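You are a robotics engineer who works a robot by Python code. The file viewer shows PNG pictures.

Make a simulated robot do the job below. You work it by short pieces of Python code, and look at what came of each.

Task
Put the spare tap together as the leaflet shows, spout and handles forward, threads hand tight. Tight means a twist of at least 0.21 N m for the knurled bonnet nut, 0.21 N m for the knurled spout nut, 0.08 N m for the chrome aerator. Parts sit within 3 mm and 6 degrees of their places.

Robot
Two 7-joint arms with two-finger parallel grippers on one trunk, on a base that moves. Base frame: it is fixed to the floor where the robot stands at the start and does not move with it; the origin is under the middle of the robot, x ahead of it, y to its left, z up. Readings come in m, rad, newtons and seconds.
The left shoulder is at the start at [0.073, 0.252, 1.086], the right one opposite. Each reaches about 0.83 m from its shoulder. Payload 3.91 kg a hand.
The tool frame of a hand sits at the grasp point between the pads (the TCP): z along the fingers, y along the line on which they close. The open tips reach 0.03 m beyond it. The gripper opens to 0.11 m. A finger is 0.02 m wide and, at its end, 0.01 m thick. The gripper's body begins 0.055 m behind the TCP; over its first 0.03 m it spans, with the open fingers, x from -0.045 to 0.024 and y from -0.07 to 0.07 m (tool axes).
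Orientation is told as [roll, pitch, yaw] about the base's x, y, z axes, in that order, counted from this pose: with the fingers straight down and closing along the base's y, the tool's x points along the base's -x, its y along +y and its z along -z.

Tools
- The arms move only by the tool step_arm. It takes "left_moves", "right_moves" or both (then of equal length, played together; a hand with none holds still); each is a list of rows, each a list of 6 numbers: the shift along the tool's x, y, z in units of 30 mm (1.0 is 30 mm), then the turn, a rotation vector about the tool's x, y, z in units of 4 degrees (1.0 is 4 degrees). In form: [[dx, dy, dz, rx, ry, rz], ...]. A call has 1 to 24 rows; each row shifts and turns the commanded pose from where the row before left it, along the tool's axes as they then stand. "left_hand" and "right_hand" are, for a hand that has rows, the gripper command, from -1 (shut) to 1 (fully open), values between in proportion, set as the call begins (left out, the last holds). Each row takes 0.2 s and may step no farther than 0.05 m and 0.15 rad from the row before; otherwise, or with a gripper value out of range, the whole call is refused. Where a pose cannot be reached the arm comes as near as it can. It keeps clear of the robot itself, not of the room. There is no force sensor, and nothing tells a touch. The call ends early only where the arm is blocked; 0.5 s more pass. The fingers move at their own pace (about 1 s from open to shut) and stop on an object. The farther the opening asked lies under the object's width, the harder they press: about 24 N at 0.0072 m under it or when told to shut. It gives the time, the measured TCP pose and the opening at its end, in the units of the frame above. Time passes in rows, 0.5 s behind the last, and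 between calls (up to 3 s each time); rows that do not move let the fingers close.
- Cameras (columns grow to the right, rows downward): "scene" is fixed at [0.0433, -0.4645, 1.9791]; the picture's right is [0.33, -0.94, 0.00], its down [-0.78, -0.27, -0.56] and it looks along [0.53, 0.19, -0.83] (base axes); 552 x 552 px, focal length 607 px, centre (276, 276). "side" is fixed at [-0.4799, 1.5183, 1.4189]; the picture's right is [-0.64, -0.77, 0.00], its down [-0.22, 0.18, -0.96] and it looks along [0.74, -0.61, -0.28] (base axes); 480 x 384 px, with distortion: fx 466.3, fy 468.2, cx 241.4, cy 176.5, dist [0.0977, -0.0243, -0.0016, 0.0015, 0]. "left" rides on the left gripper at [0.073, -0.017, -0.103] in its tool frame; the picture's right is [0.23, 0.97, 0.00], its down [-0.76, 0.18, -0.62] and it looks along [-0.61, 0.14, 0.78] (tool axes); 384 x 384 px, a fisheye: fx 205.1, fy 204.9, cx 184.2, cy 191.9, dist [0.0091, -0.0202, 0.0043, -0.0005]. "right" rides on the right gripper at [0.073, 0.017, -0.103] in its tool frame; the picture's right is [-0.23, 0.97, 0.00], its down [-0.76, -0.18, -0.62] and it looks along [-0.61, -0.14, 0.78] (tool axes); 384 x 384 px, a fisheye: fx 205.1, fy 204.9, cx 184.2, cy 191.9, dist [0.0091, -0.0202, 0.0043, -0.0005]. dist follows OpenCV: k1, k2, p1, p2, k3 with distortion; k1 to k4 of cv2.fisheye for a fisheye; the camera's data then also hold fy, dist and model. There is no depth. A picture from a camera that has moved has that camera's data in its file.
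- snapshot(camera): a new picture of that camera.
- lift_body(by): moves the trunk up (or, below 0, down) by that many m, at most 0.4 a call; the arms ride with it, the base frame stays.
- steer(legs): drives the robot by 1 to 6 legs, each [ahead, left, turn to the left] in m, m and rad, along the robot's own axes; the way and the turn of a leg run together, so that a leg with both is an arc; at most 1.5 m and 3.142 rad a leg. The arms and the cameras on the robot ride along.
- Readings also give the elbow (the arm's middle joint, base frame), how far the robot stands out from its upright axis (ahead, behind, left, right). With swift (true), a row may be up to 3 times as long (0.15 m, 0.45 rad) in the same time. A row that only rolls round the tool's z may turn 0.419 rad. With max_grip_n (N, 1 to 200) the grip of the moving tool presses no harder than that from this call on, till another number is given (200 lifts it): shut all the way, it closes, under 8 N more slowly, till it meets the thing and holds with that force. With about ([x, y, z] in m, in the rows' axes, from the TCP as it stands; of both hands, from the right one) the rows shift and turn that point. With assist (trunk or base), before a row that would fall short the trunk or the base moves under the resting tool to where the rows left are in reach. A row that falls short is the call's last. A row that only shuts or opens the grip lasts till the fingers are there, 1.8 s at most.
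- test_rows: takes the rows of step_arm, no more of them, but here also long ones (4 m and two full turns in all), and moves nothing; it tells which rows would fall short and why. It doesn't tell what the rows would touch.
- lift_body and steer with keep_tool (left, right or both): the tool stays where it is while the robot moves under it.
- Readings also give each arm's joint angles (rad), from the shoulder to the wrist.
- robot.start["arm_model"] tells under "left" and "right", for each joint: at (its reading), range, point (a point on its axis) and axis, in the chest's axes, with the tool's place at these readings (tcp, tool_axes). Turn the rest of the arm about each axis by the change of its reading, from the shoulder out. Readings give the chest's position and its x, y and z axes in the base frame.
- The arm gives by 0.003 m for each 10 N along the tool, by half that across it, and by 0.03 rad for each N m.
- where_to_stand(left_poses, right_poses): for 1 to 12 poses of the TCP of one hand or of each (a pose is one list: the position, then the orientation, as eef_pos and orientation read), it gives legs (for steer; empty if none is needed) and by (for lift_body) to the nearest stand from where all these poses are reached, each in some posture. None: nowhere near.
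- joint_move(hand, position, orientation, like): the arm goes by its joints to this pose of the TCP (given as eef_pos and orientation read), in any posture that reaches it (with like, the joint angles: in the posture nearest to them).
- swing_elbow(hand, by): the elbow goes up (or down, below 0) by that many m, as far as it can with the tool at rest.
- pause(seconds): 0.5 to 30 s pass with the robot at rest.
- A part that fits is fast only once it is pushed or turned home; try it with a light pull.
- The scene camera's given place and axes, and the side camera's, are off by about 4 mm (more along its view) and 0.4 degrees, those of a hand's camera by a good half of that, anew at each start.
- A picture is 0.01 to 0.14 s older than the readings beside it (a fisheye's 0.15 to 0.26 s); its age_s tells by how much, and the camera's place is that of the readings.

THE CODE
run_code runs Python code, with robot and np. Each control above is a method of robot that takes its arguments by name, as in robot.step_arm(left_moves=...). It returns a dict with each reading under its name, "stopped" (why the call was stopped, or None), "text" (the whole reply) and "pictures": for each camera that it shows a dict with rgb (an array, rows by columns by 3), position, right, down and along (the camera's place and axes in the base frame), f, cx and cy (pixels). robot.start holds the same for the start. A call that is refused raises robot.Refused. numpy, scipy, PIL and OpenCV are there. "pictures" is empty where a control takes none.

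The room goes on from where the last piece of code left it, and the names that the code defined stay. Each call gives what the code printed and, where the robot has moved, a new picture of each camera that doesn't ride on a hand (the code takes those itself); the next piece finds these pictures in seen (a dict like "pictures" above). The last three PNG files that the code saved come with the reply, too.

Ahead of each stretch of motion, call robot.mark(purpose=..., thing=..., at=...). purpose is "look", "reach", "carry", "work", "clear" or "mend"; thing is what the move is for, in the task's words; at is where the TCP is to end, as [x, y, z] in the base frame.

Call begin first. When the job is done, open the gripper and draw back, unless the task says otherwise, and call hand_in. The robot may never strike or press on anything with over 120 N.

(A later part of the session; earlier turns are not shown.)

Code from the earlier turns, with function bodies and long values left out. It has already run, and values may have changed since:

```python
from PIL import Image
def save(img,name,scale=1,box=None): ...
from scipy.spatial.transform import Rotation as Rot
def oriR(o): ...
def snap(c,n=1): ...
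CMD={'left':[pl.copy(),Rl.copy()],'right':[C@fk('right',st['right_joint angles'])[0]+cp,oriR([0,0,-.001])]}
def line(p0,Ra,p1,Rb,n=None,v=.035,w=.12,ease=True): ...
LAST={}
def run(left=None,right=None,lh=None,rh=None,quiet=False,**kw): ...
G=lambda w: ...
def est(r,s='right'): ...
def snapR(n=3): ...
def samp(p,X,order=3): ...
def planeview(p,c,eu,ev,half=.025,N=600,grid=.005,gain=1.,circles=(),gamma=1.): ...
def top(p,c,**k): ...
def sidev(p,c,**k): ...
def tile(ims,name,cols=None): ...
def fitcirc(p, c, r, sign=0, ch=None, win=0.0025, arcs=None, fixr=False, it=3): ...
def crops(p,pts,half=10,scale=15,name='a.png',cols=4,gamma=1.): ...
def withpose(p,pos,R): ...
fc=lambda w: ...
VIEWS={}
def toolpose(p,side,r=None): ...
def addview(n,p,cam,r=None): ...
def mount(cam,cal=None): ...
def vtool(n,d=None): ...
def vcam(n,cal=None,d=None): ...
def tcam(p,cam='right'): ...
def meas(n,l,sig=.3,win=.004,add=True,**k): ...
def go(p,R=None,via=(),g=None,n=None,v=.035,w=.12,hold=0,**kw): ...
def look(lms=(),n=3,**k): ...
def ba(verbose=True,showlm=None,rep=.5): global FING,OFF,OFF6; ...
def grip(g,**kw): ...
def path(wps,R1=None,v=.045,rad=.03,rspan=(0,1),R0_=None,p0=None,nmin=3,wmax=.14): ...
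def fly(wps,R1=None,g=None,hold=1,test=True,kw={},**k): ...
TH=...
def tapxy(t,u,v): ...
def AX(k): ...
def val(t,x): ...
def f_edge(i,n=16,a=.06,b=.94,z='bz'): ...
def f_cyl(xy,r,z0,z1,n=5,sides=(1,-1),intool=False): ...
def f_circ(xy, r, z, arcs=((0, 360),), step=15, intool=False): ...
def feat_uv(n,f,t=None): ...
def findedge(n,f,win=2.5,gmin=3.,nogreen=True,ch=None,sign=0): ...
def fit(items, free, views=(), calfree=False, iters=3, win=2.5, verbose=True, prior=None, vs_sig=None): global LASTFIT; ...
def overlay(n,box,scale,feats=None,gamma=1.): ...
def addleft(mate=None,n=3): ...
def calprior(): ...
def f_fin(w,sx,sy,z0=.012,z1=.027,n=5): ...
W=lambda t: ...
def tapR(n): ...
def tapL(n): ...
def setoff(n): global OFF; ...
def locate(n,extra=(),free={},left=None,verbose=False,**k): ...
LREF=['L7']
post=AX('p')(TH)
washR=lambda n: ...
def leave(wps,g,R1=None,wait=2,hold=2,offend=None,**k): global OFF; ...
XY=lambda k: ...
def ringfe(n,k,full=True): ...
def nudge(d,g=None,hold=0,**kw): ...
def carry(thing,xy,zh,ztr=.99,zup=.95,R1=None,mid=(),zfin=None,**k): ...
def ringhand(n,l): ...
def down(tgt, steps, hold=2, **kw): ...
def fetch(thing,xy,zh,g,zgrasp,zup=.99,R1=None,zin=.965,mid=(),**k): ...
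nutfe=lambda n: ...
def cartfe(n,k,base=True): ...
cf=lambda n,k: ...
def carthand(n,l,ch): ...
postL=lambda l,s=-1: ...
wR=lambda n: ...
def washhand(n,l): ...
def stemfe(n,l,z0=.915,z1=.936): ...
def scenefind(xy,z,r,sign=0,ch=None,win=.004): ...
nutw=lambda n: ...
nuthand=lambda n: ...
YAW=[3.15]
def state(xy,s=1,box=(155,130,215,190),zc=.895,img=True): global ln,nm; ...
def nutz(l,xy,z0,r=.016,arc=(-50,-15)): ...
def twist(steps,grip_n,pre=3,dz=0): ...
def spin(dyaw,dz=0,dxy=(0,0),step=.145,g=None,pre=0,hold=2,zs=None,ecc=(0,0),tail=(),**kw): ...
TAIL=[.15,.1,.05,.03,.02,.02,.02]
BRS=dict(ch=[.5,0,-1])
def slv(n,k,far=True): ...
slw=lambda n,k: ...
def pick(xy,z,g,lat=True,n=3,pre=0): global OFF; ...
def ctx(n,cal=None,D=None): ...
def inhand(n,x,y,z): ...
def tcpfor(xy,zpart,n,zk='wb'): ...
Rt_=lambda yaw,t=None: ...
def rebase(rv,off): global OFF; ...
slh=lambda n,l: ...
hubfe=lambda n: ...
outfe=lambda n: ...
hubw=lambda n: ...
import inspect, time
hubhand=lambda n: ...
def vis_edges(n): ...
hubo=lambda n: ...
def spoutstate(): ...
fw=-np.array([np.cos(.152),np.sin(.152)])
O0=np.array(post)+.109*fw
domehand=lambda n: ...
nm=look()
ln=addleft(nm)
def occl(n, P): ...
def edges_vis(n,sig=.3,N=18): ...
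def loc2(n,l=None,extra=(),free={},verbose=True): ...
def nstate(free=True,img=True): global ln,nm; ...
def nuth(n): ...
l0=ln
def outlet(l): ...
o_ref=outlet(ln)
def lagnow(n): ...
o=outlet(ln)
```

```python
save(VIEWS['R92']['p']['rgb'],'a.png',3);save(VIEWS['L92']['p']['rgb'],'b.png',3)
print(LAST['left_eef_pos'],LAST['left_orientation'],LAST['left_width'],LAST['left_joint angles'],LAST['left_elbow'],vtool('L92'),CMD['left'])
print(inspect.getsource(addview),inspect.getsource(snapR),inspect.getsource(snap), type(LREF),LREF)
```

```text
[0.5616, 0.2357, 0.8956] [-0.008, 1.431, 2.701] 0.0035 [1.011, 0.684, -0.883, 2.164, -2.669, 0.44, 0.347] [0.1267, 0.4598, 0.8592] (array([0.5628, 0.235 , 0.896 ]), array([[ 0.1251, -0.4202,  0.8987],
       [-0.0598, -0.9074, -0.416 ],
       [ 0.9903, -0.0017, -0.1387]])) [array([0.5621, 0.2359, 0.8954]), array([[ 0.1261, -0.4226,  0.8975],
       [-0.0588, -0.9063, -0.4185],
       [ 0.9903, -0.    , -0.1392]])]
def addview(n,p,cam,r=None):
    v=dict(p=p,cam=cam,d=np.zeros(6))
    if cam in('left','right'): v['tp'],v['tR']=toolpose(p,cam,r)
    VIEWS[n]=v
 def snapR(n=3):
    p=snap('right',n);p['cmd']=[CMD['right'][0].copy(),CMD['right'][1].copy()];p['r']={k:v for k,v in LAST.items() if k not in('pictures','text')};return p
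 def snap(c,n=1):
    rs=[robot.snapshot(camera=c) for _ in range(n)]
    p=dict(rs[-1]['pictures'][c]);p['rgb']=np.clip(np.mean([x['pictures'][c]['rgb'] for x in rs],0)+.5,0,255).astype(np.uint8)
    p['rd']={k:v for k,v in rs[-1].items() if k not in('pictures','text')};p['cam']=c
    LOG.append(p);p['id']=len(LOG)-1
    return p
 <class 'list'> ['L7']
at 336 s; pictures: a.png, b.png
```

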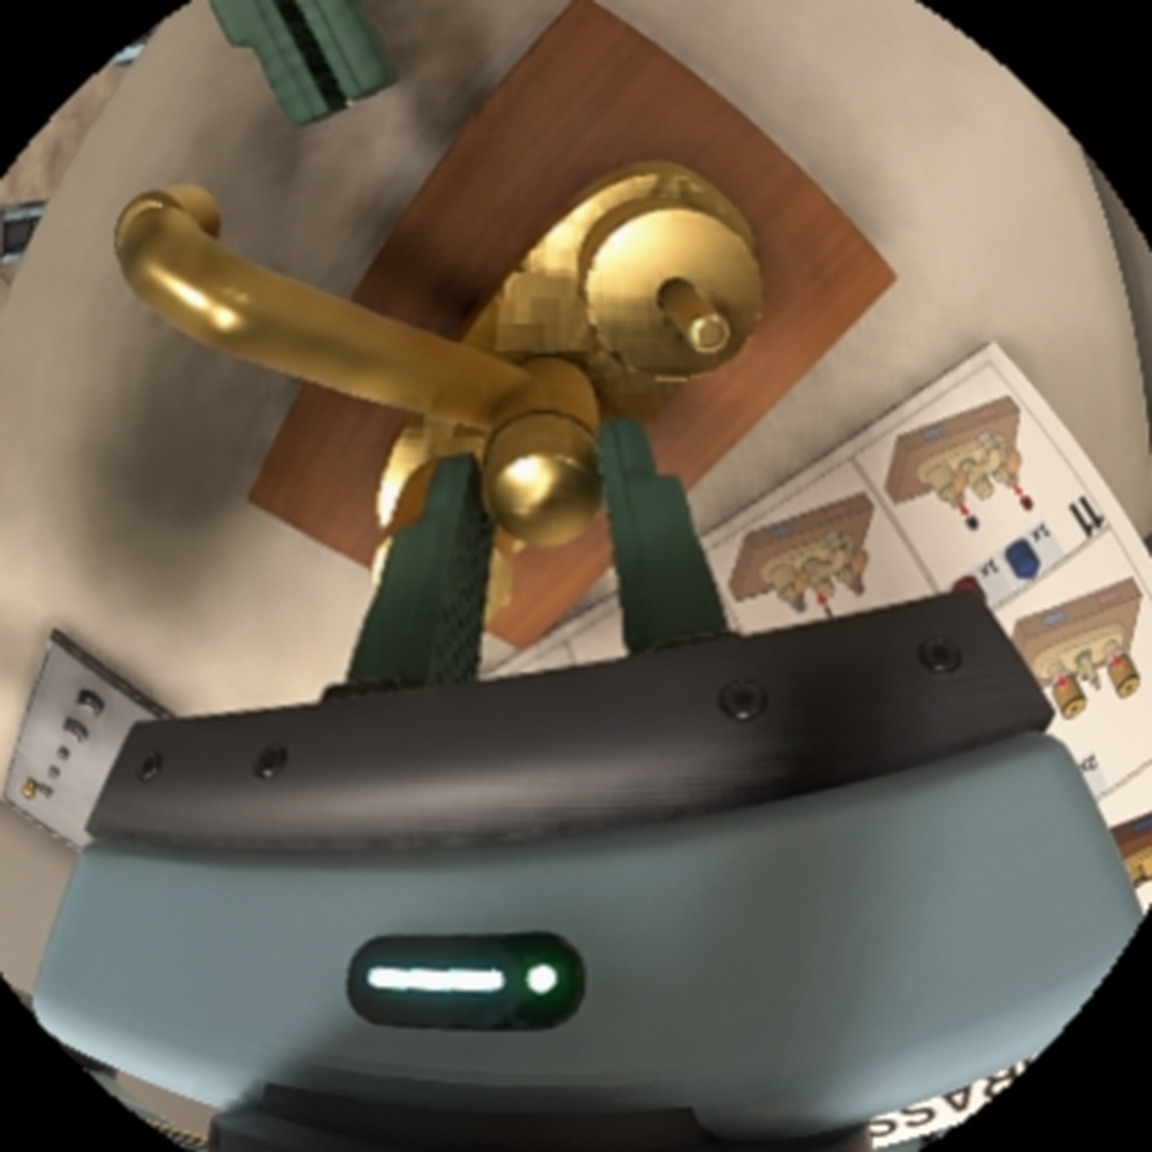

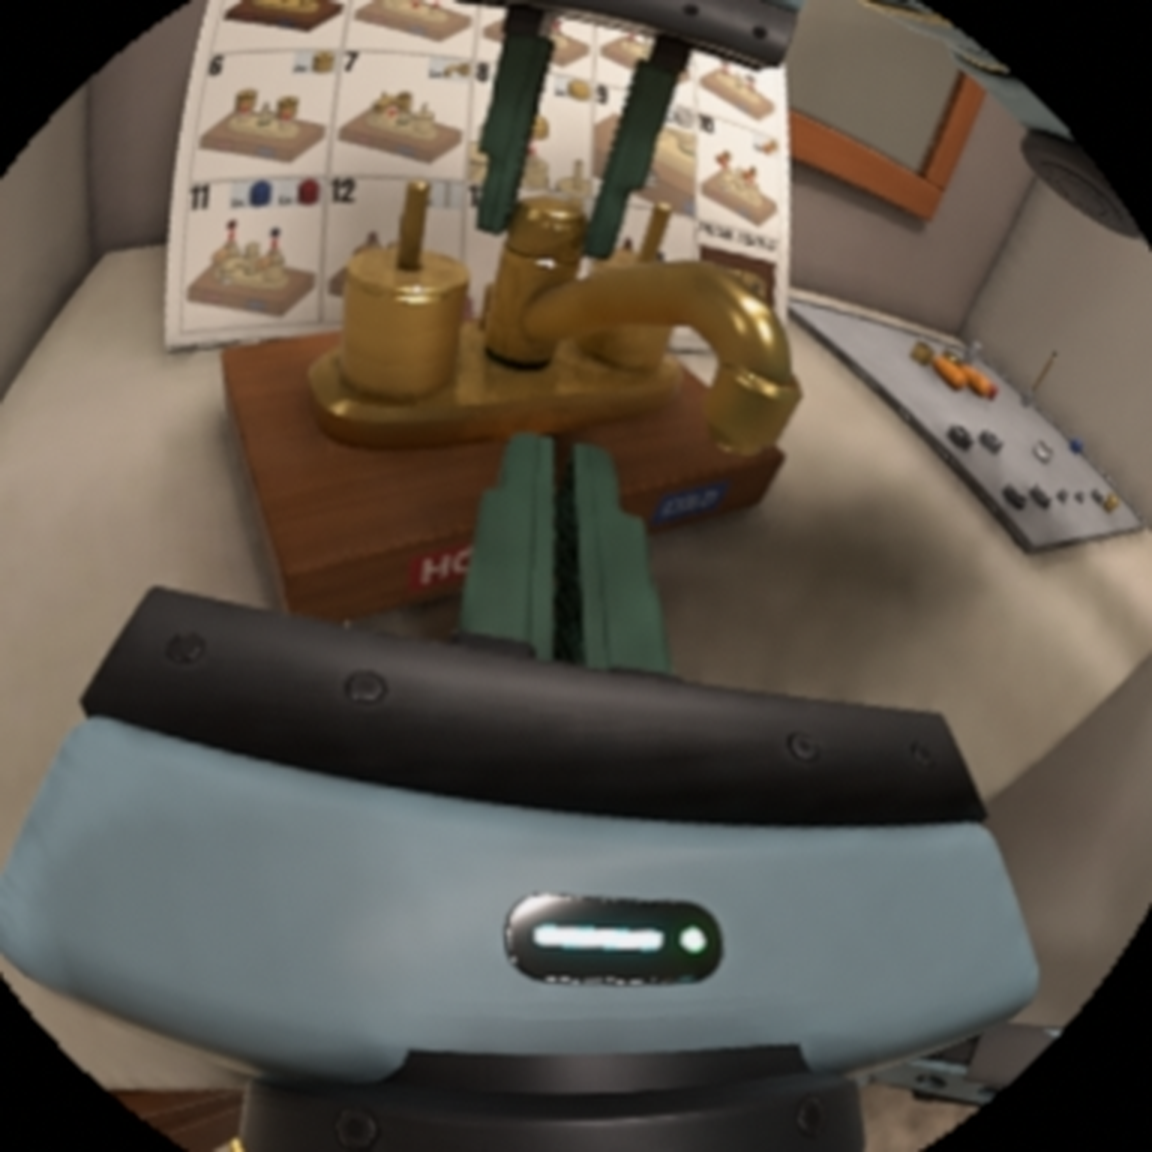

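```python
TH.update(oR=.109,oh=.118,orr=.0105,oz0=.9115,oz1=.929)
OA=lambda t:post-t['oR']*np.array([np.cos(t['oh']),np.sin(t['oh'])])
colL=lambda l:[(l,f_cyl(OA,'orr',.916,.925,n=5),.25,{})]
colR=lambda n:[(n,f_cyl(OA,'orr',.914,.926,n=5),.25,BRS),(n,f_circ(OA,'orr','oz0',[(-70,70)]),.25,BRS)]
fit(colL('L92')+colR('R92'),dict(oR=.002,oh=.02,orr=.0005,oz0=.002),[],win=3)
fit(colL('L92')+colR('R92'),dict(oR=.002,oh=.02,orr=.0005,oz0=.002),[])
def fingerbox(l,w,side=1):
    tp,tR=vtool(l)
    def f(t,c,tl):
        P=[]
        for s in (1,-1):
            for x in (-.01,.01):
                for y in (w/2,w/2+.0106):
                    P+=[[x,s*y,z] for z in np.linspace(.001,.03,8)]
        P=np.array(P)@tR.T+tp;return P,np.tile(tR[:,2],(len(P),1))
    return f
tile([overlay('R92',(25,45,95,115),10),overlay('L92',(215,95,285,165),10)],'a.png')
tile([overlay('R92',(60,0,140,60),10,[fingerbox('L92',.0035)]),overlay('L92',(150,135,230,195),10,[fingerbox('L92',.0035)])],'b.png')
```

```text
L92:10/0.13 R92:6/0.36 R92:7/0.15
{'oR': '108.3±0.1', 'oh': '120.1±0.9', 'orr': '10.8±0.1', 'oz0': '915.0±0.3'}
 L92:10/0.11 R92:6/0.36 R92:7/0.14
{'oR': '108.3±0.1', 'oh': '120.0±0.9', 'orr': '10.8±0.1', 'oz0': '915.1±0.3'}
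at 336 s; pictures: a.png, b.png
```

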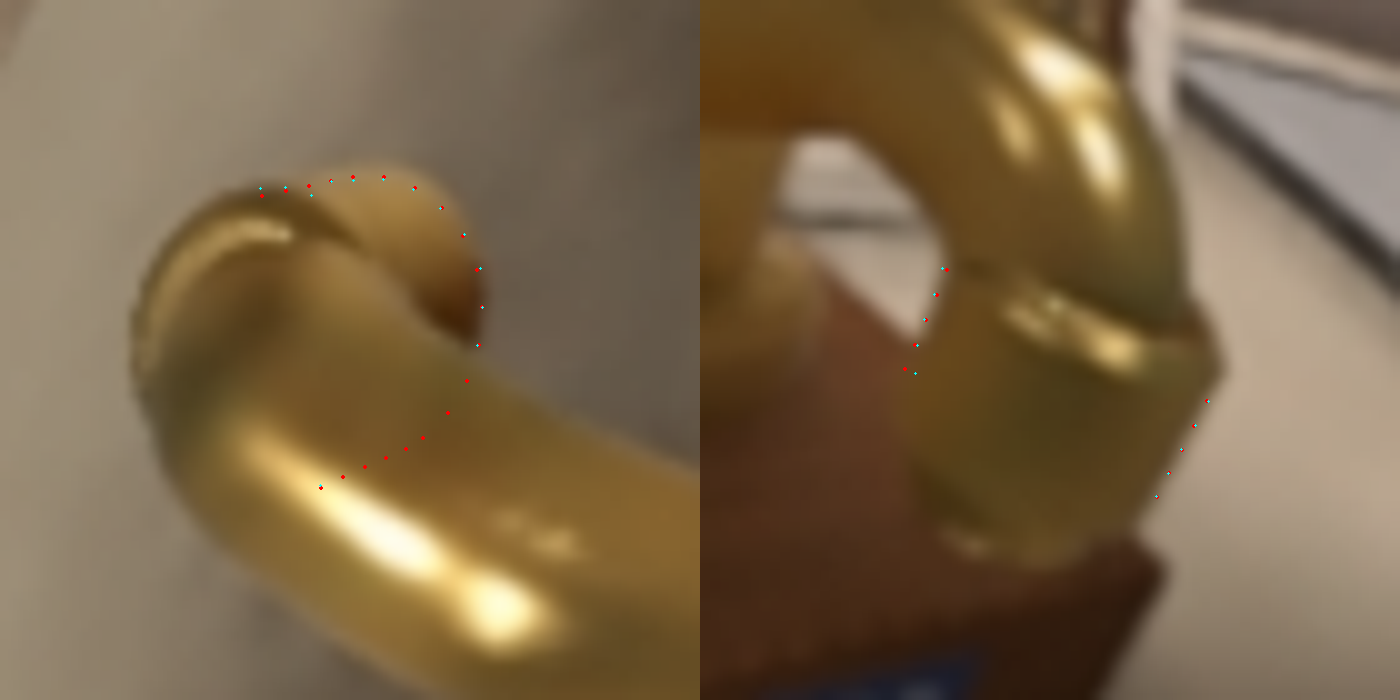

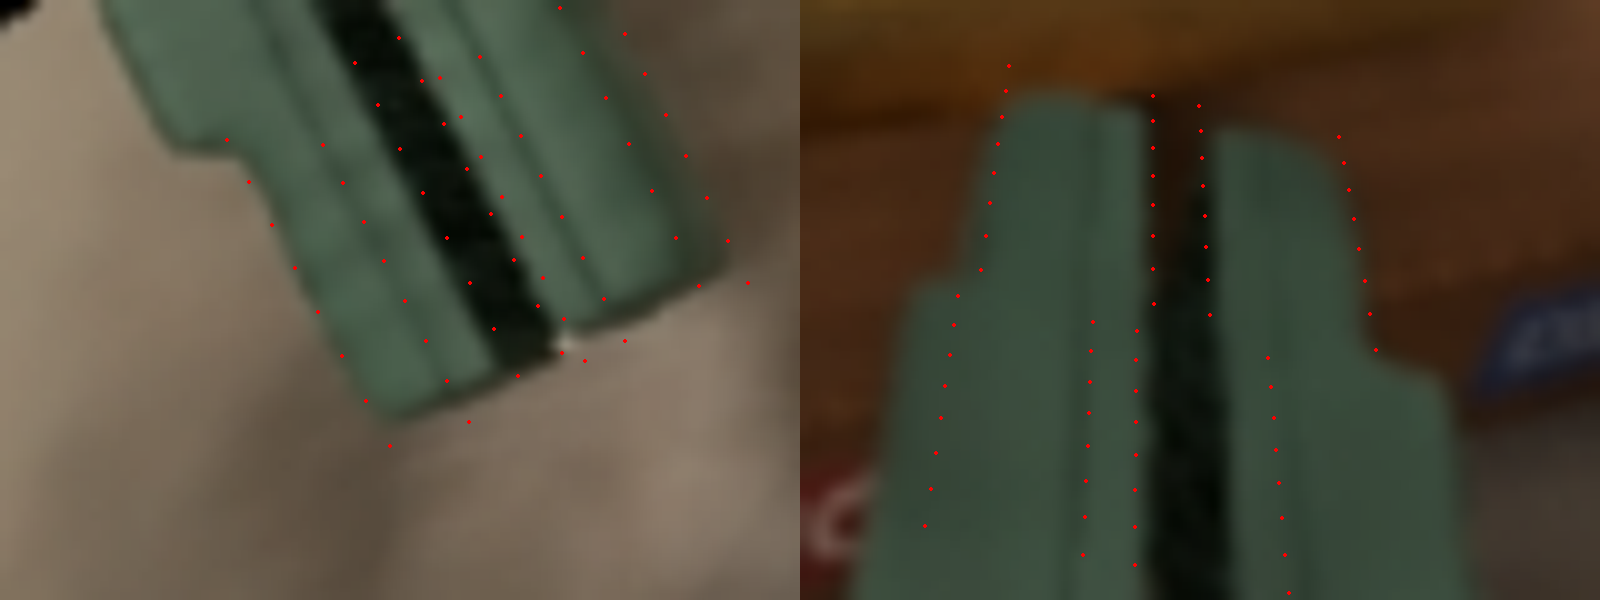

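```python
C0=post+.1083*fw
tpL,tRL=vtool('L92');zh=tRL[:2,2]/np.linalg.norm(tRL[:2,2]);yl=tRL[:2,1]
LT=np.r_[C0-.021*zh-(.0124+.0106)*yl,.915];OFFL=tpL-CMD['left'][0];print(LT,OFFL)
robot.mark(purpose='work',thing='spout',at=[float(v) for v in LT])
RL=CMD['left'][1];p0=CMD['left'][0];p1=LT-OFFL;pm=p1-np.r_[yl,0]*.006
ps=line(p0,RL,pm,RL,n=3)+[(p1-np.r_[yl,0]*k,RL) for k in (.003,.001,0,0,0)]
run(left=ps)
def addleft2(mate):
    p=snap('left',3);l='L'+mate[1:];addview(l,p,'left');return l
nm=look();ln=addleft2(nm)
save(VIEWS[nm]['p']['rgb'],'a.png',3);save(VIEWS[ln]['p']['rgb'],'b.png',3)
```

```text
[0.5707 0.205  0.915 ] [ 0.0006 -0.0008  0.0006]
left t 337.4 pos [0.5703, 0.206, 0.9136] err mm [ 0.2  0.2 -0.8] rot mrad [ 1. -0.  3.] w 0.0035 q [ 0.97  0.54 -0.81  2.19 -2.66  0.6   0.26] elb [0.1503, 0.4237, 0.8315]
at 337 s; pictures: scene, side, a.png, b.png
```

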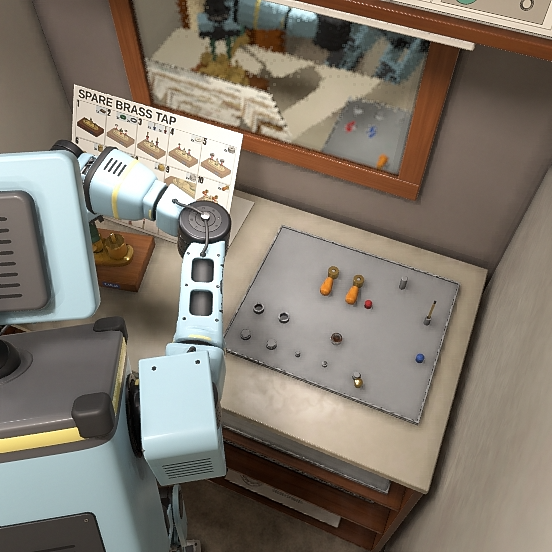

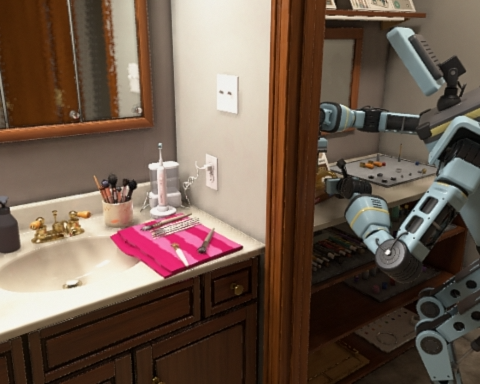

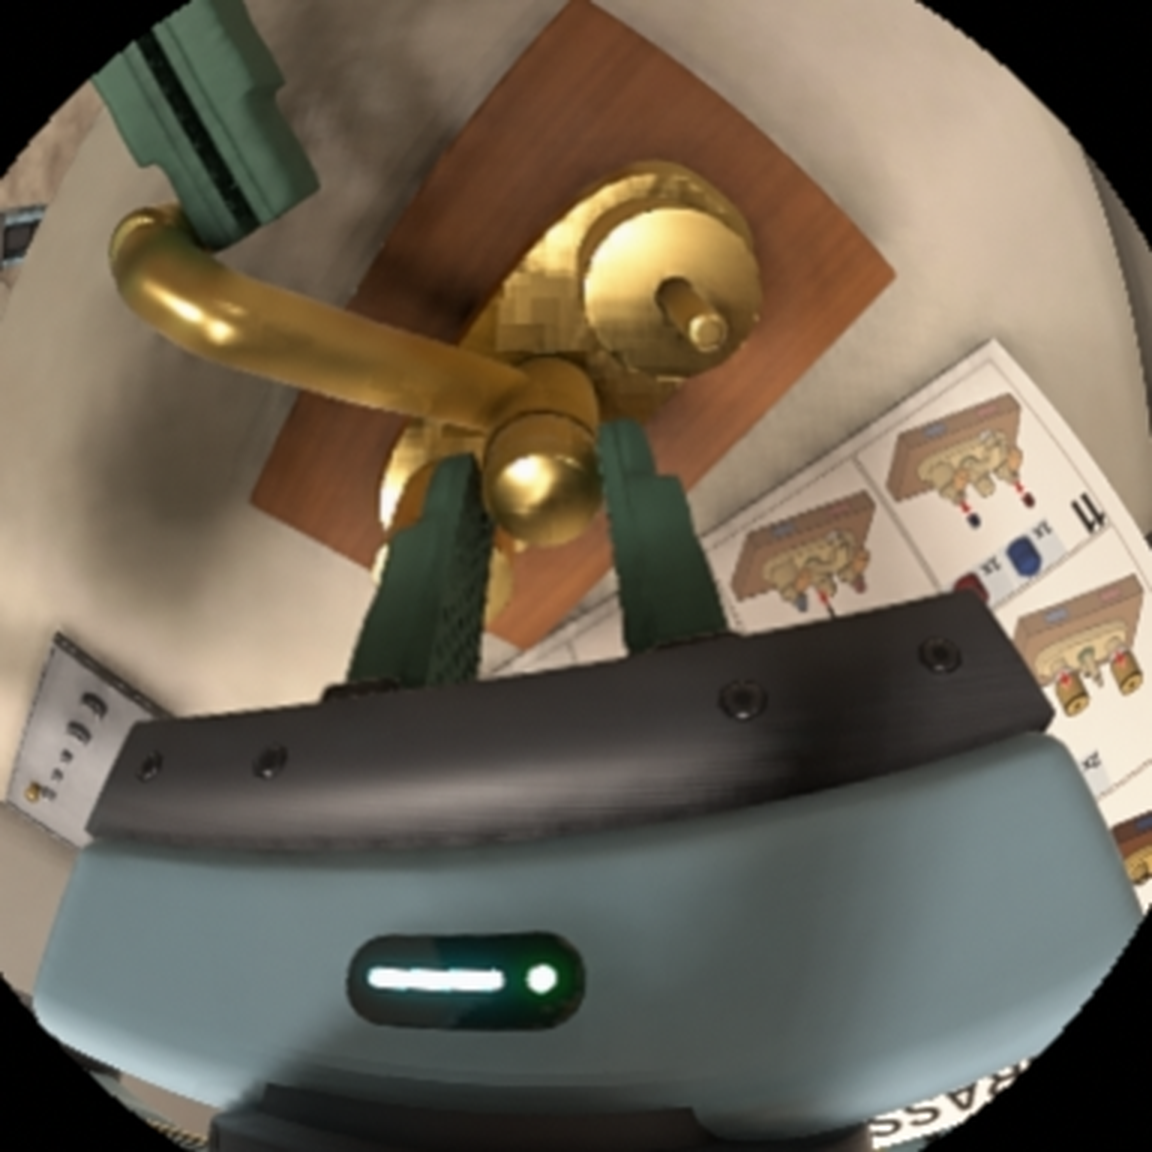

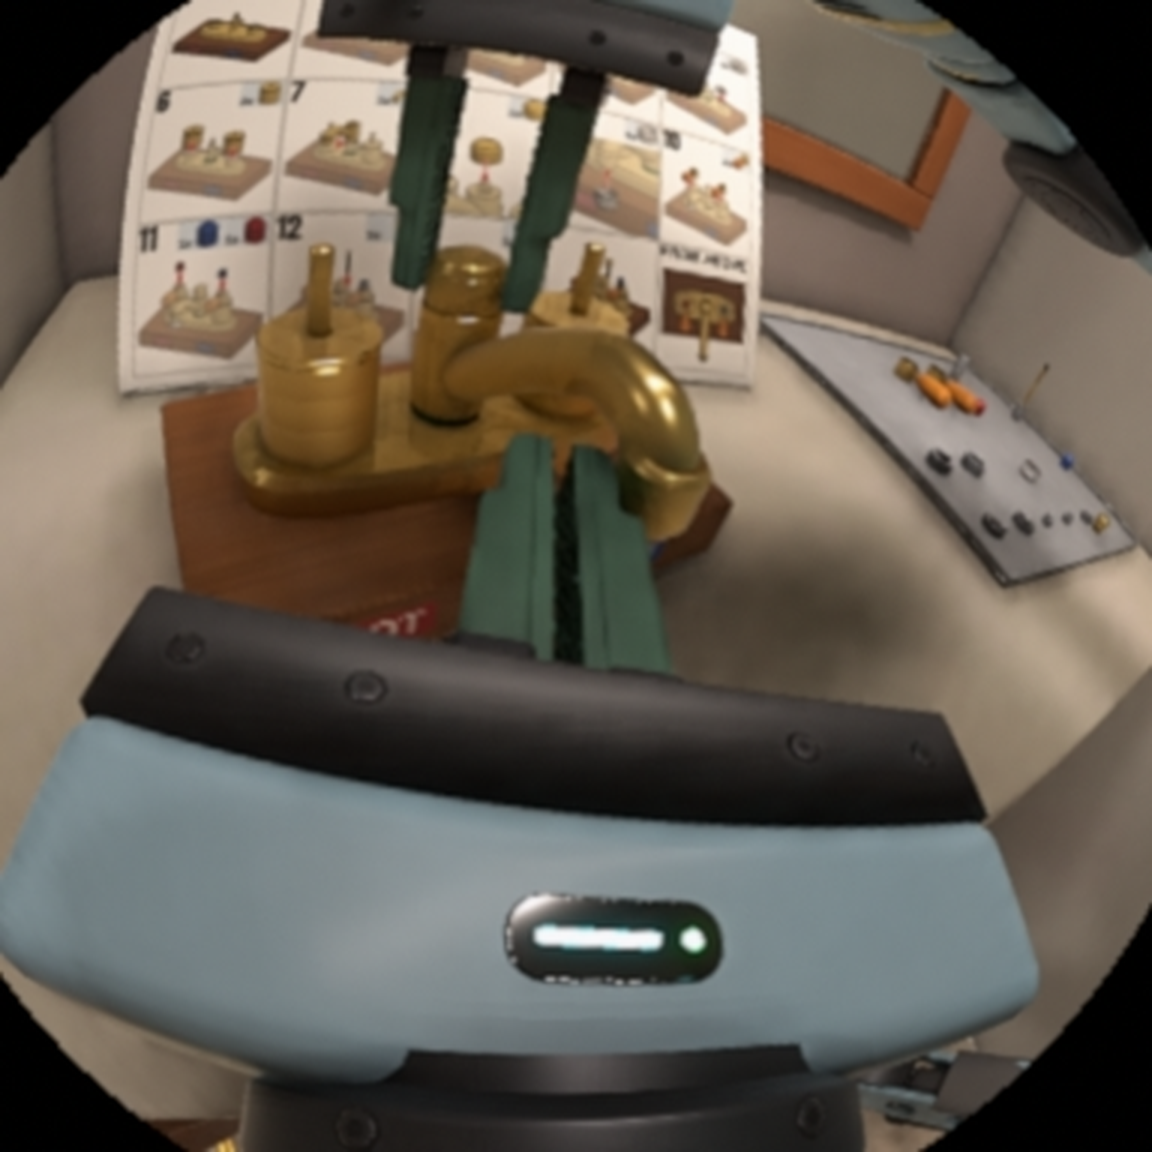

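```python
from scipy.interpolate import CubicSpline
tp,tR=loc2(nm)
print('lag',lagnow(nm)*1000)
KN=[(.015,.895),(.04,.9115),(.062,.926),(.085,.9345),(.103,.9335),(.1083,.926)]
for i,(d,z) in enumerate(KN): TH[f'td{i}']=d;TH[f'tz{i}']=z
TH['tr0']=.0095;TH['tr1']=.009
def f_tube(hk,s0,s1,n=8,sides=(1,-1)):
    def f(t,cam,tool):
        K=np.array([[t[f'td{i}'],t[f'tz{i}']] for i in range(6)]);cs=CubicSpline([0,.03,.056,.081,.099,.108],K);s=np.linspace(s0,s1,n)
        q=cs(s);dq=cs(s,1);u=-np.array([np.cos(t[hk]),np.sin(t[hk])])
        Pc=np.c_[post+q[:,:1]*u,q[:,1]];T=np.c_[dq[:,:1]*u,dq[:,1]];T/=np.linalg.norm(T,axis=1)[:,None]
        r=(t['tr0']+(t['tr1']-t['tr0'])*s/.108)[:,None];v=cam-Pc;v-=(v*T).sum(1)[:,None]*T;Lv=np.linalg.norm(v,axis=1)[:,None];v/=Lv;nn=np.cross(T,v);k=r/Lv
        return np.vstack([Pc+r*(k*v+sd*np.sqrt(1-k*k)*nn) for sd in sides]),np.vstack([T for sd in sides])
    return f
TH.update(h92=.12,h93=.15,h80=.1507,h91=.135,h88=.15)
tile([overlay('R92',(25,45,185,155),5,[f_tube('h92',.01,.1,10)]),overlay('L92',(150,65,310,175),5,[f_tube('h92',.01,.1,10)])],'a.png')
tile([overlay('R80',(60,0,220,170),4,[f_tube('h80',.01,.1,10)]),overlay('R88',(10,80,170,250),4,[f_tube('h88',.01,.1,10)])],'b.png')
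```

```text
R93:11/0.15 R93:18/0.12 R93:9/0.15 R93:8/0.12
{}
R93 [-0.  -0.8  0.7  0.2 -0.2  0.8]
R93 tool [0.6872 0.1915 0.9507] ori [ 0.0011  0.0011 -0.5543] off [-0.8 -0.9 -0.4]
lag -4.294808765669377
at 337 s; pictures: a.png, b.png
```

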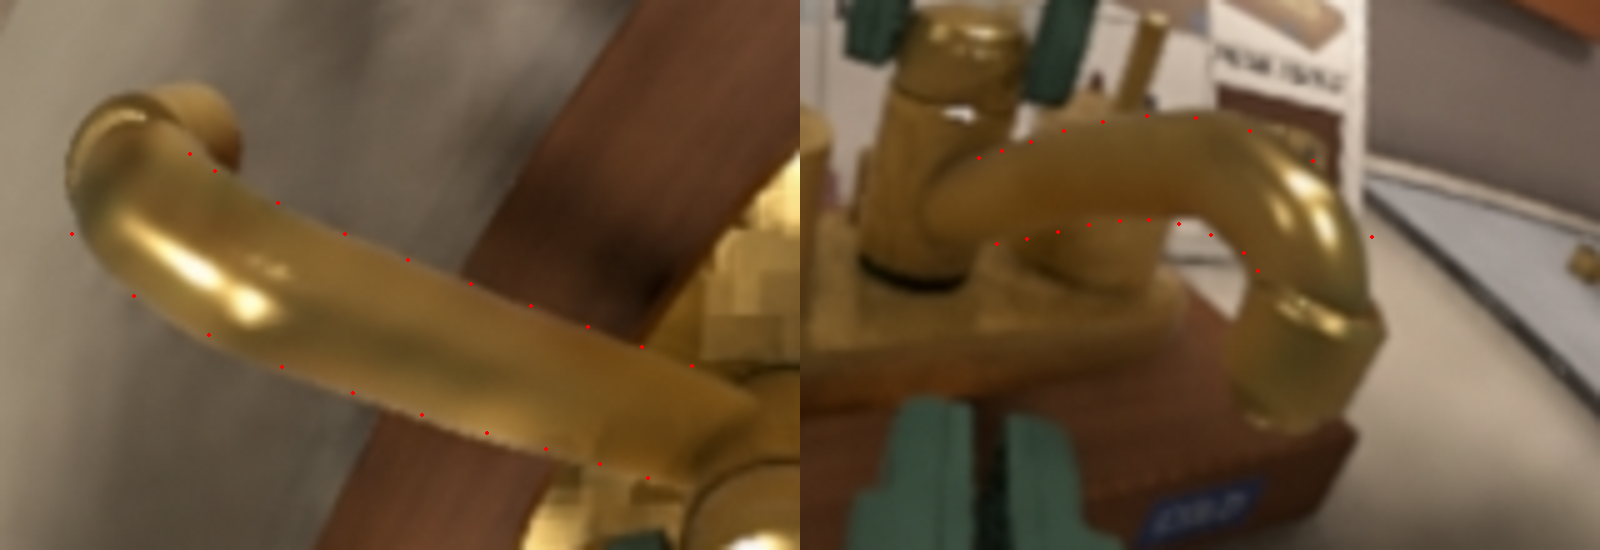

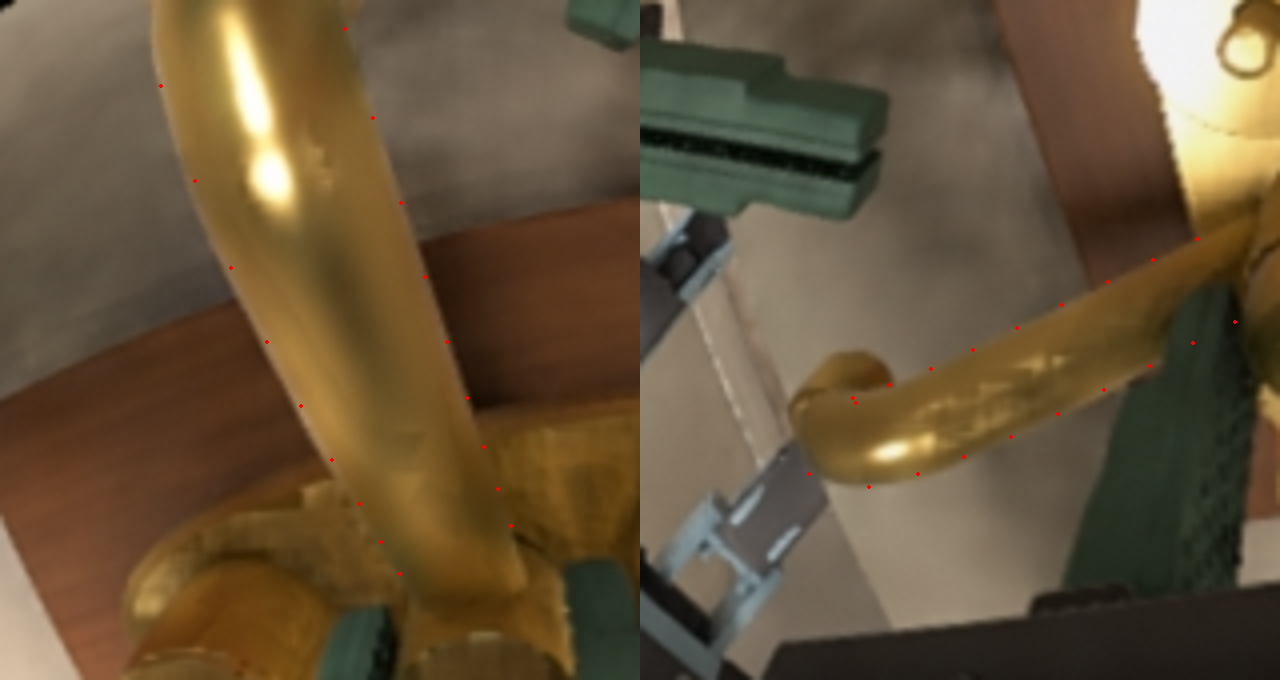

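```python
YEL={'ch':[.5,.5,-1]}
OAh=lambda hk:(lambda t:post-t['oR']*np.array([np.cos(t[hk]),np.sin(t[hk])]))
def tubeR(n,hk,s0=.025,s1=.092): return [(n,f_tube(hk,s0,s1,10),.25,YEL)]
its=tubeR('R92','h92')+tubeR('R91','h91')+tubeR('R93','h93')+tubeR('R88','h88',.04,.088)+tubeR('R80','h80',.02,.085)
for l,hk in (('L92','h92'),('L91','h91'),('L88','h88'),('L80','h80')):
    its+=[(l,f_tube(hk,.02,.1,10),.3,{}),(l,f_cyl(OAh(hk),'orr',.917,.925,n=5),.25,{})]
for n,hk in (('R92','h92'),('R91','h91'),('R88','h88')):
    its+=[(n,f_circ(OAh(hk),'orr','oz0',[(-60,60)]),.3,YEL)]
its+=[('R92',f_circ(OAh('h92'),'orr','oz1',[(130,250)]),.3,{}),('R93',f_circ(OAh('h93'),'orr','oz1',[(130,250)]),.3,{})]
TH.update(oz0=.912,oz1=.929)
fr=dict(oR=.002,orr=.0005,oz0=.003,oz1=.003,tr0=.001,tr1=.001,h92=.03,h91=.03,h93=.03,h88=.03,h80=.003,td4=.002,td3=.001,**{f'tz{i}':.003 for i in range(6)})
fit(its,fr,[],win=3);fit(its,fr,[])
tile([overlay('R92',(25,45,185,155),5),overlay('R93',(25,45,185,155),5)],'a.png')
tile([overlay('L92',(150,65,310,175),5),overlay('R88',(10,110,170,220),5)],'b.png')
```

```text
R92:20/0.22 R91:20/0.14 R93:20/0.15 R88:19/0.23 R80:16/0.19 L92:20/0.24 L92:10/0.30 L91:20/0.27 L91:10/0.21 L88:20/0.35 L88:10/0.12 L80:19/0.34 L80:10/0.17 R92:7/0.23 R91:6/0.27 R88:7/0.99 R92:7/0.20 R93:7/0.09
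{'oR': '108.6±0.1', 'orr': '10.8±0.0', 'oz0': '914.2±0.2', 'oz1': '928.6±0.1', 'tr0': '9.4±0.1', 'tr1': '9.2±0.0', 'h92': '118.5±0.6', 'h91': '130.3±0.5', 'h93': '156.0±0.7', 'h88': '147.5±0.9', 'h80': '150.5±0.5', 'td4': '101.9±1.0', 'td3': '85.5±0.9', 'tz0': '886.7±1.6', 'tz1': '913.4±0.1', 'tz2': '926.6±0.1', 'tz3': '935.7±0.1', 'tz4': '931.6±0.6', 'tz5': '926.9±1.4'}
 R92:20/0.19 R91:20/0.12 R93:20/0.15 R88:19/0.27 R80:16/0.17 L92:20/0.26 L92:10/0.28 L91:20/0.25 L91:10/0.20 L88:19/0.24 L88:10/0.12 L80:19/0.30 L80:10/0.18 R92:7/0.22 R91:6/0.29 R88:7/1.03 R92:7/0.22 R93:7/0.08
{'oR': '108.6±0.1', 'orr': '10.8±0.0', 'oz0': '914.2±0.2', 'oz1': '928.6±0.1', 'tr0': '9.3±0.1', 'tr1': '9.2±0.0', 'h92': '118.3±0.6', 'h91': '130.4±0.5', 'h93': '156.1±0.7', 'h88': '147.6±0.9', 'h80': '150.4±0.5', 'td4': '101.7±1.1', 'td3': '85.3±0.9', 'tz0': '883.0±1.6', 'tz1': '913.5±0.1', 'tz2': '926.6±0.1', 'tz3': '935.7±0.1', 'tz4': '931.8±0.6', 'tz5': '928.0±1.2'}
at 337 s; pictures: a.png, b.png
```

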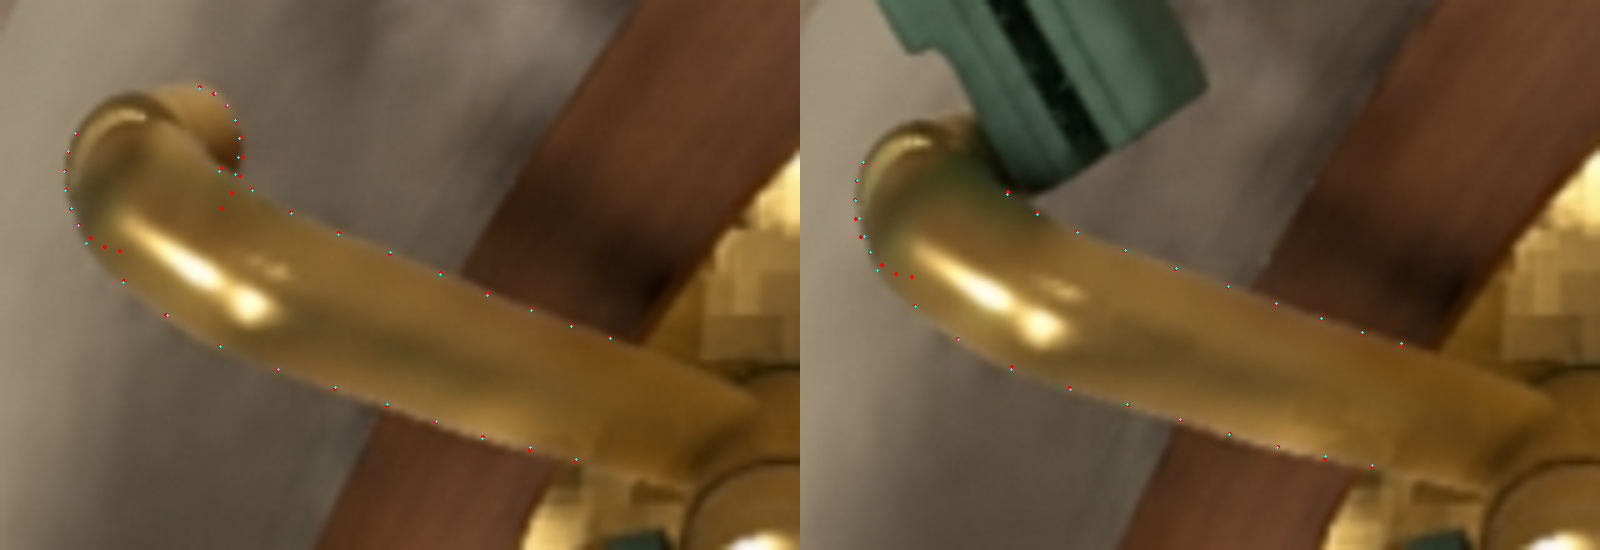

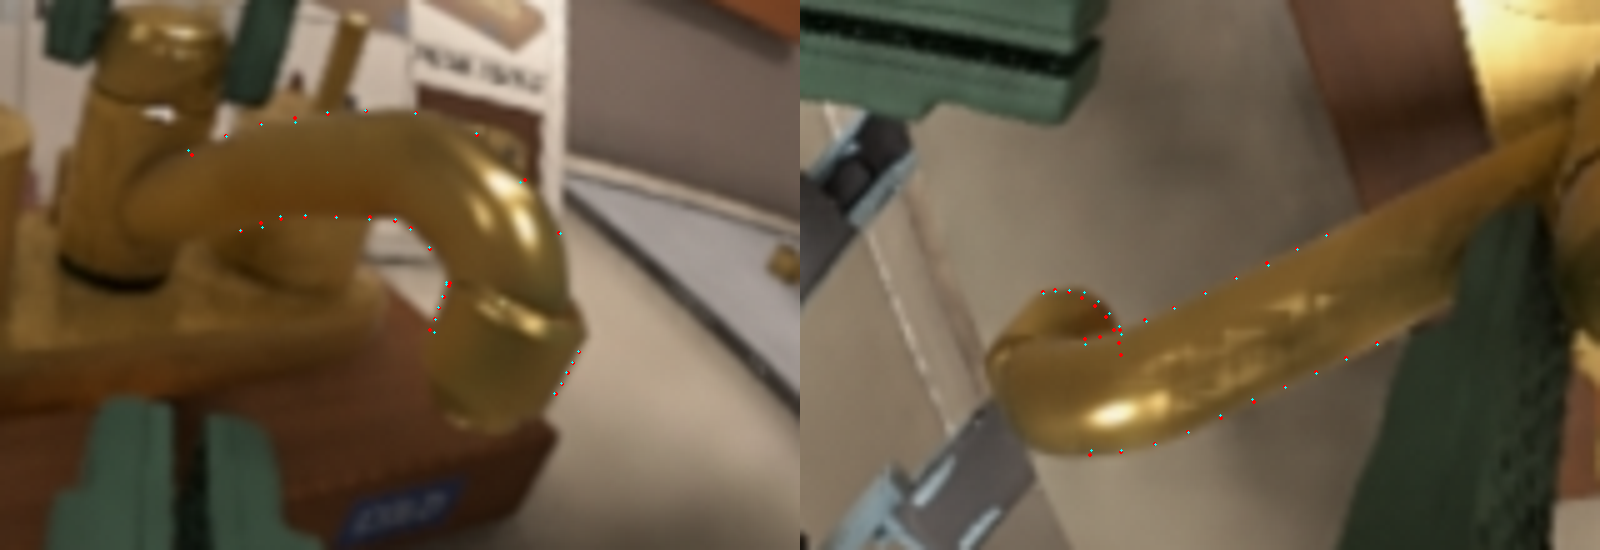

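```python
robot.mark(purpose='work',thing='spout nut',at=[.6873,.1917,.9505])
EXTRA=[(np.array([.57,.205]),.03,.89,.93),(np.array([.54,.22]),.03,.89,.93)]
def heading(n,s0=.035,s1=.088):
    TH['hh']=TH.get('hh',.152);fit(tubeR(n,'hh',s0,s1),dict(hh=.03),[],verbose=False,win=3);return round(TH['hh'],4)
def nstate2(hd=True):
    global nm,ln
    nm=look();ln=addleft2(nm);tp,tR=loc2(nm,verbose=False)
    lag2=Rot.from_matrix(oriR(LAST['right_orientation'])@CMD['right'][1].T).as_rotvec()[2]
    print('yaw %.2f lag mrad vision %.1f reading %.1f'%(YAW[0],lagnow(nm)*1000,lag2*1000),'heading',heading(nm) if hd else None)
    tile([Image.fromarray(VIEWS[nm]['p']['rgb']).crop((0,20,300,260)).resize((900,720),Image.BICUBIC),Image.fromarray(VIEWS[ln]['p']['rgb']).crop((110,70,260,190)).resize((900,720),Image.BICUBIC)],'a.png')
spin(-1.38-YAW[0],dz=-.0001,step=.3,hold=0,tail=TAIL)
nstate2()
```

```text
right t 339.5 pos [0.6874, 0.1919, 0.9502] err mm [-0.6 -0.6 -0.8] rot mrad [ 0.  0. -2.] w 0.0273 q [ 2.09  0.26 -1.4   1.31  1.52 -1.73  2.93] elb [0.6484, -0.1081, 1.0926]
R94 tool [0.6867 0.1914 0.9502] ori [ 0.0005  0.0013 -1.3799] off [-1.3 -1.1 -0.8]
yaw -1.38 lag mrad vision 0.1 reading -2.0 heading 0.1408
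at 339 s; pictures: scene, side, a.png
```

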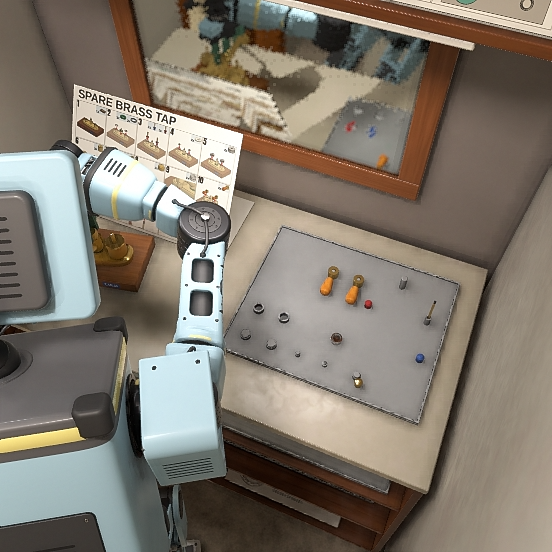

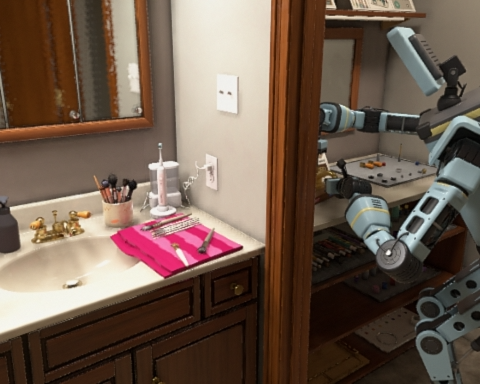

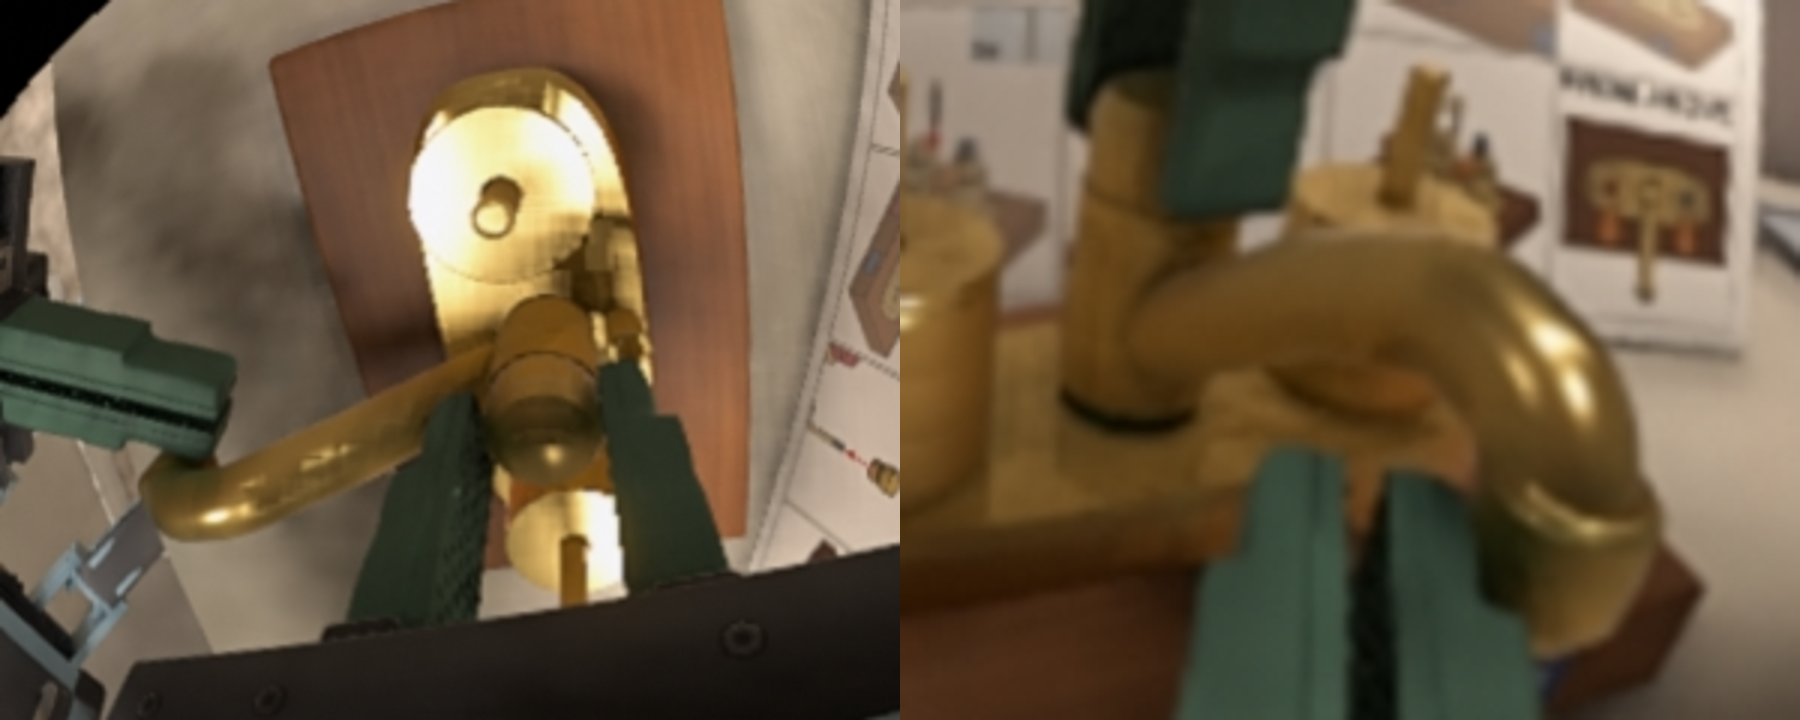

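```python
lp=[(CMD['left'][0]+np.r_[yl,0]*.0011,RL)]
spin(1.8-YAW[0],dz=+.0005,step=.41,g=G(.0335),pre=2,hold=0,left=lp)
spin(.15-YAW[0],dz=-.0002,step=.3,g=-1,pre=3,hold=0,tail=TAIL,max_grip_n=200)
nstate2()
```

```text
left t 341.9 pos [0.57, 0.203, 0.9142] err mm [ 0.4 -1.8 -0.2] rot mrad [ 1. -1.  6.] w 0.0035 q [ 0.95  0.53 -0.8   2.19 -2.66  0.59  0.24] elb [0.148, 0.4234, 0.8305]
right t 341.9 pos [0.6878, 0.1911, 0.9511] err mm [-0.2 -1.4 -0.4] rot mrad [-1.  3. -3.] w 0.0333 q [ 2.1   0.26 -1.43  1.31  1.54 -1.71 -0.26] elb [0.6503, -0.1115, 1.0994]
right t 345.4 pos [0.6871, 0.1925, 0.9514] err mm [-0.9  0.   0.1] rot mrad [ 3.  0. -1.] w 0.0272 q [ 2.1   0.26 -1.43  1.31  1.53 -1.71  1.4 ] elb [0.6503, -0.1115, 1.0994]
R95 tool [0.6851 0.191  0.9509] ori [0.0014 0.0009 0.1509] off [-2.9 -1.5 -0.4]
yaw 0.15 lag mrad vision 0.9 reading -1.0 heading 0.1611
at 345 s; pictures: scene, side, a.png
```

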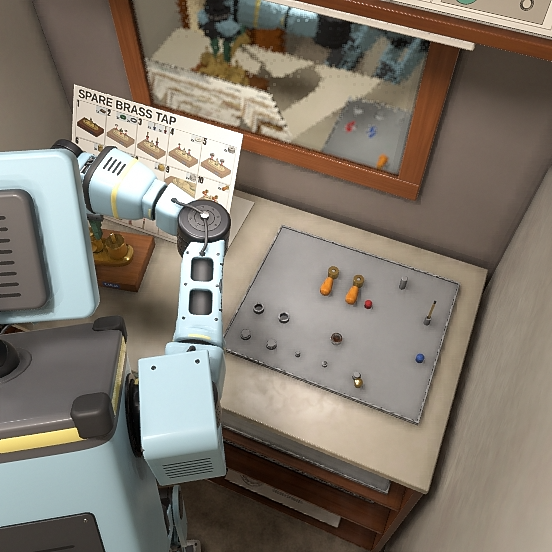

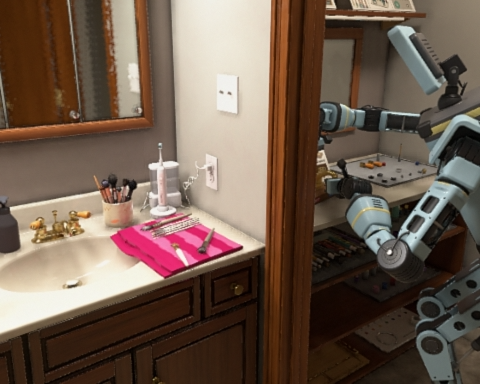

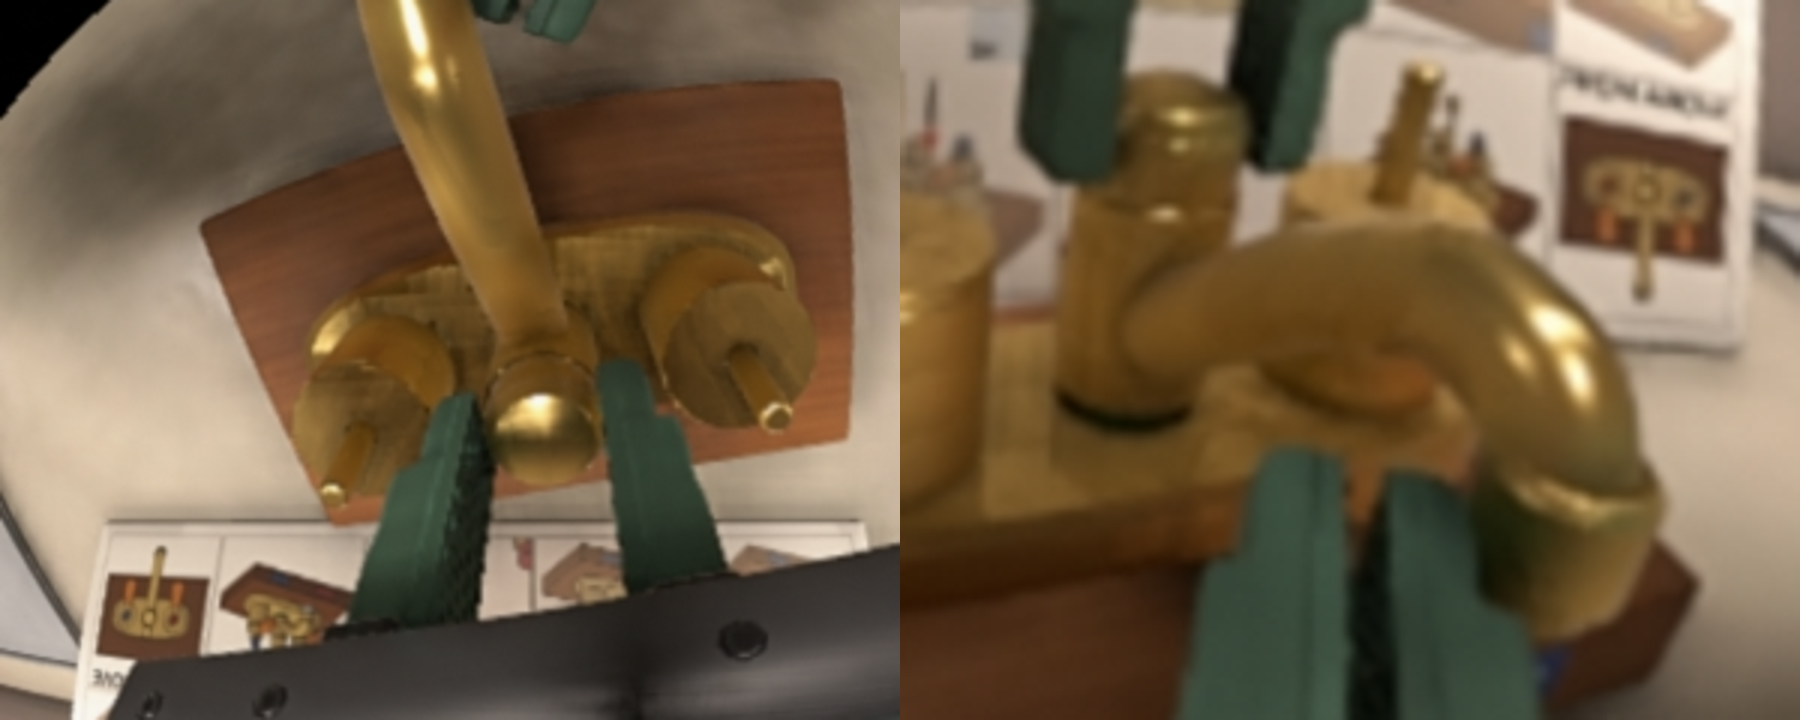

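```python
loc2(nm);overlay(nm,(40,20,320,220),4).save('b.png')
print(vtool(nm)[0],VIEWS[nm]['tp'],VIEWS[nm]['d'])
for y in (-.6,):
    spin(y-YAW[0],dz=-.0001,step=.25,hold=0,tail=TAIL)
    nstate2()
```

```text
R95:8/0.54 R95:18/0.38 R95:5/0.20 R95:11/0.44
{}
R95 [-1.8 -1.6  0.6 -1.1  0.5  2.3]
R95 tool [0.6851 0.191  0.9509] ori [0.0014 0.0009 0.1509] off [-2.9 -1.5 -0.4]
[0.6851 0.191  0.9509] [0.6869 0.1926 0.9503] [-0.0018 -0.0016  0.0006 -0.0011  0.0005  0.0023]
right t 347.4 pos [0.6877, 0.1922, 0.9515] err mm [-0.3 -0.3  0.3] rot mrad [-2.  2.  6.] w 0.0267 q [ 2.09  0.26 -1.42  1.31  1.53 -1.72  2.14] elb [0.6497, -0.1134, 1.0981]
R96 tool [0.6871 0.1908 0.9518] ori [-0.0024 -0.0004 -0.5919] off [-0.8 -1.7  0.6]
yaw -0.60 lag mrad vision 8.1 reading 6.0 heading 0.1718
at 347 s; pictures: scene, side, b.png, a.png
```

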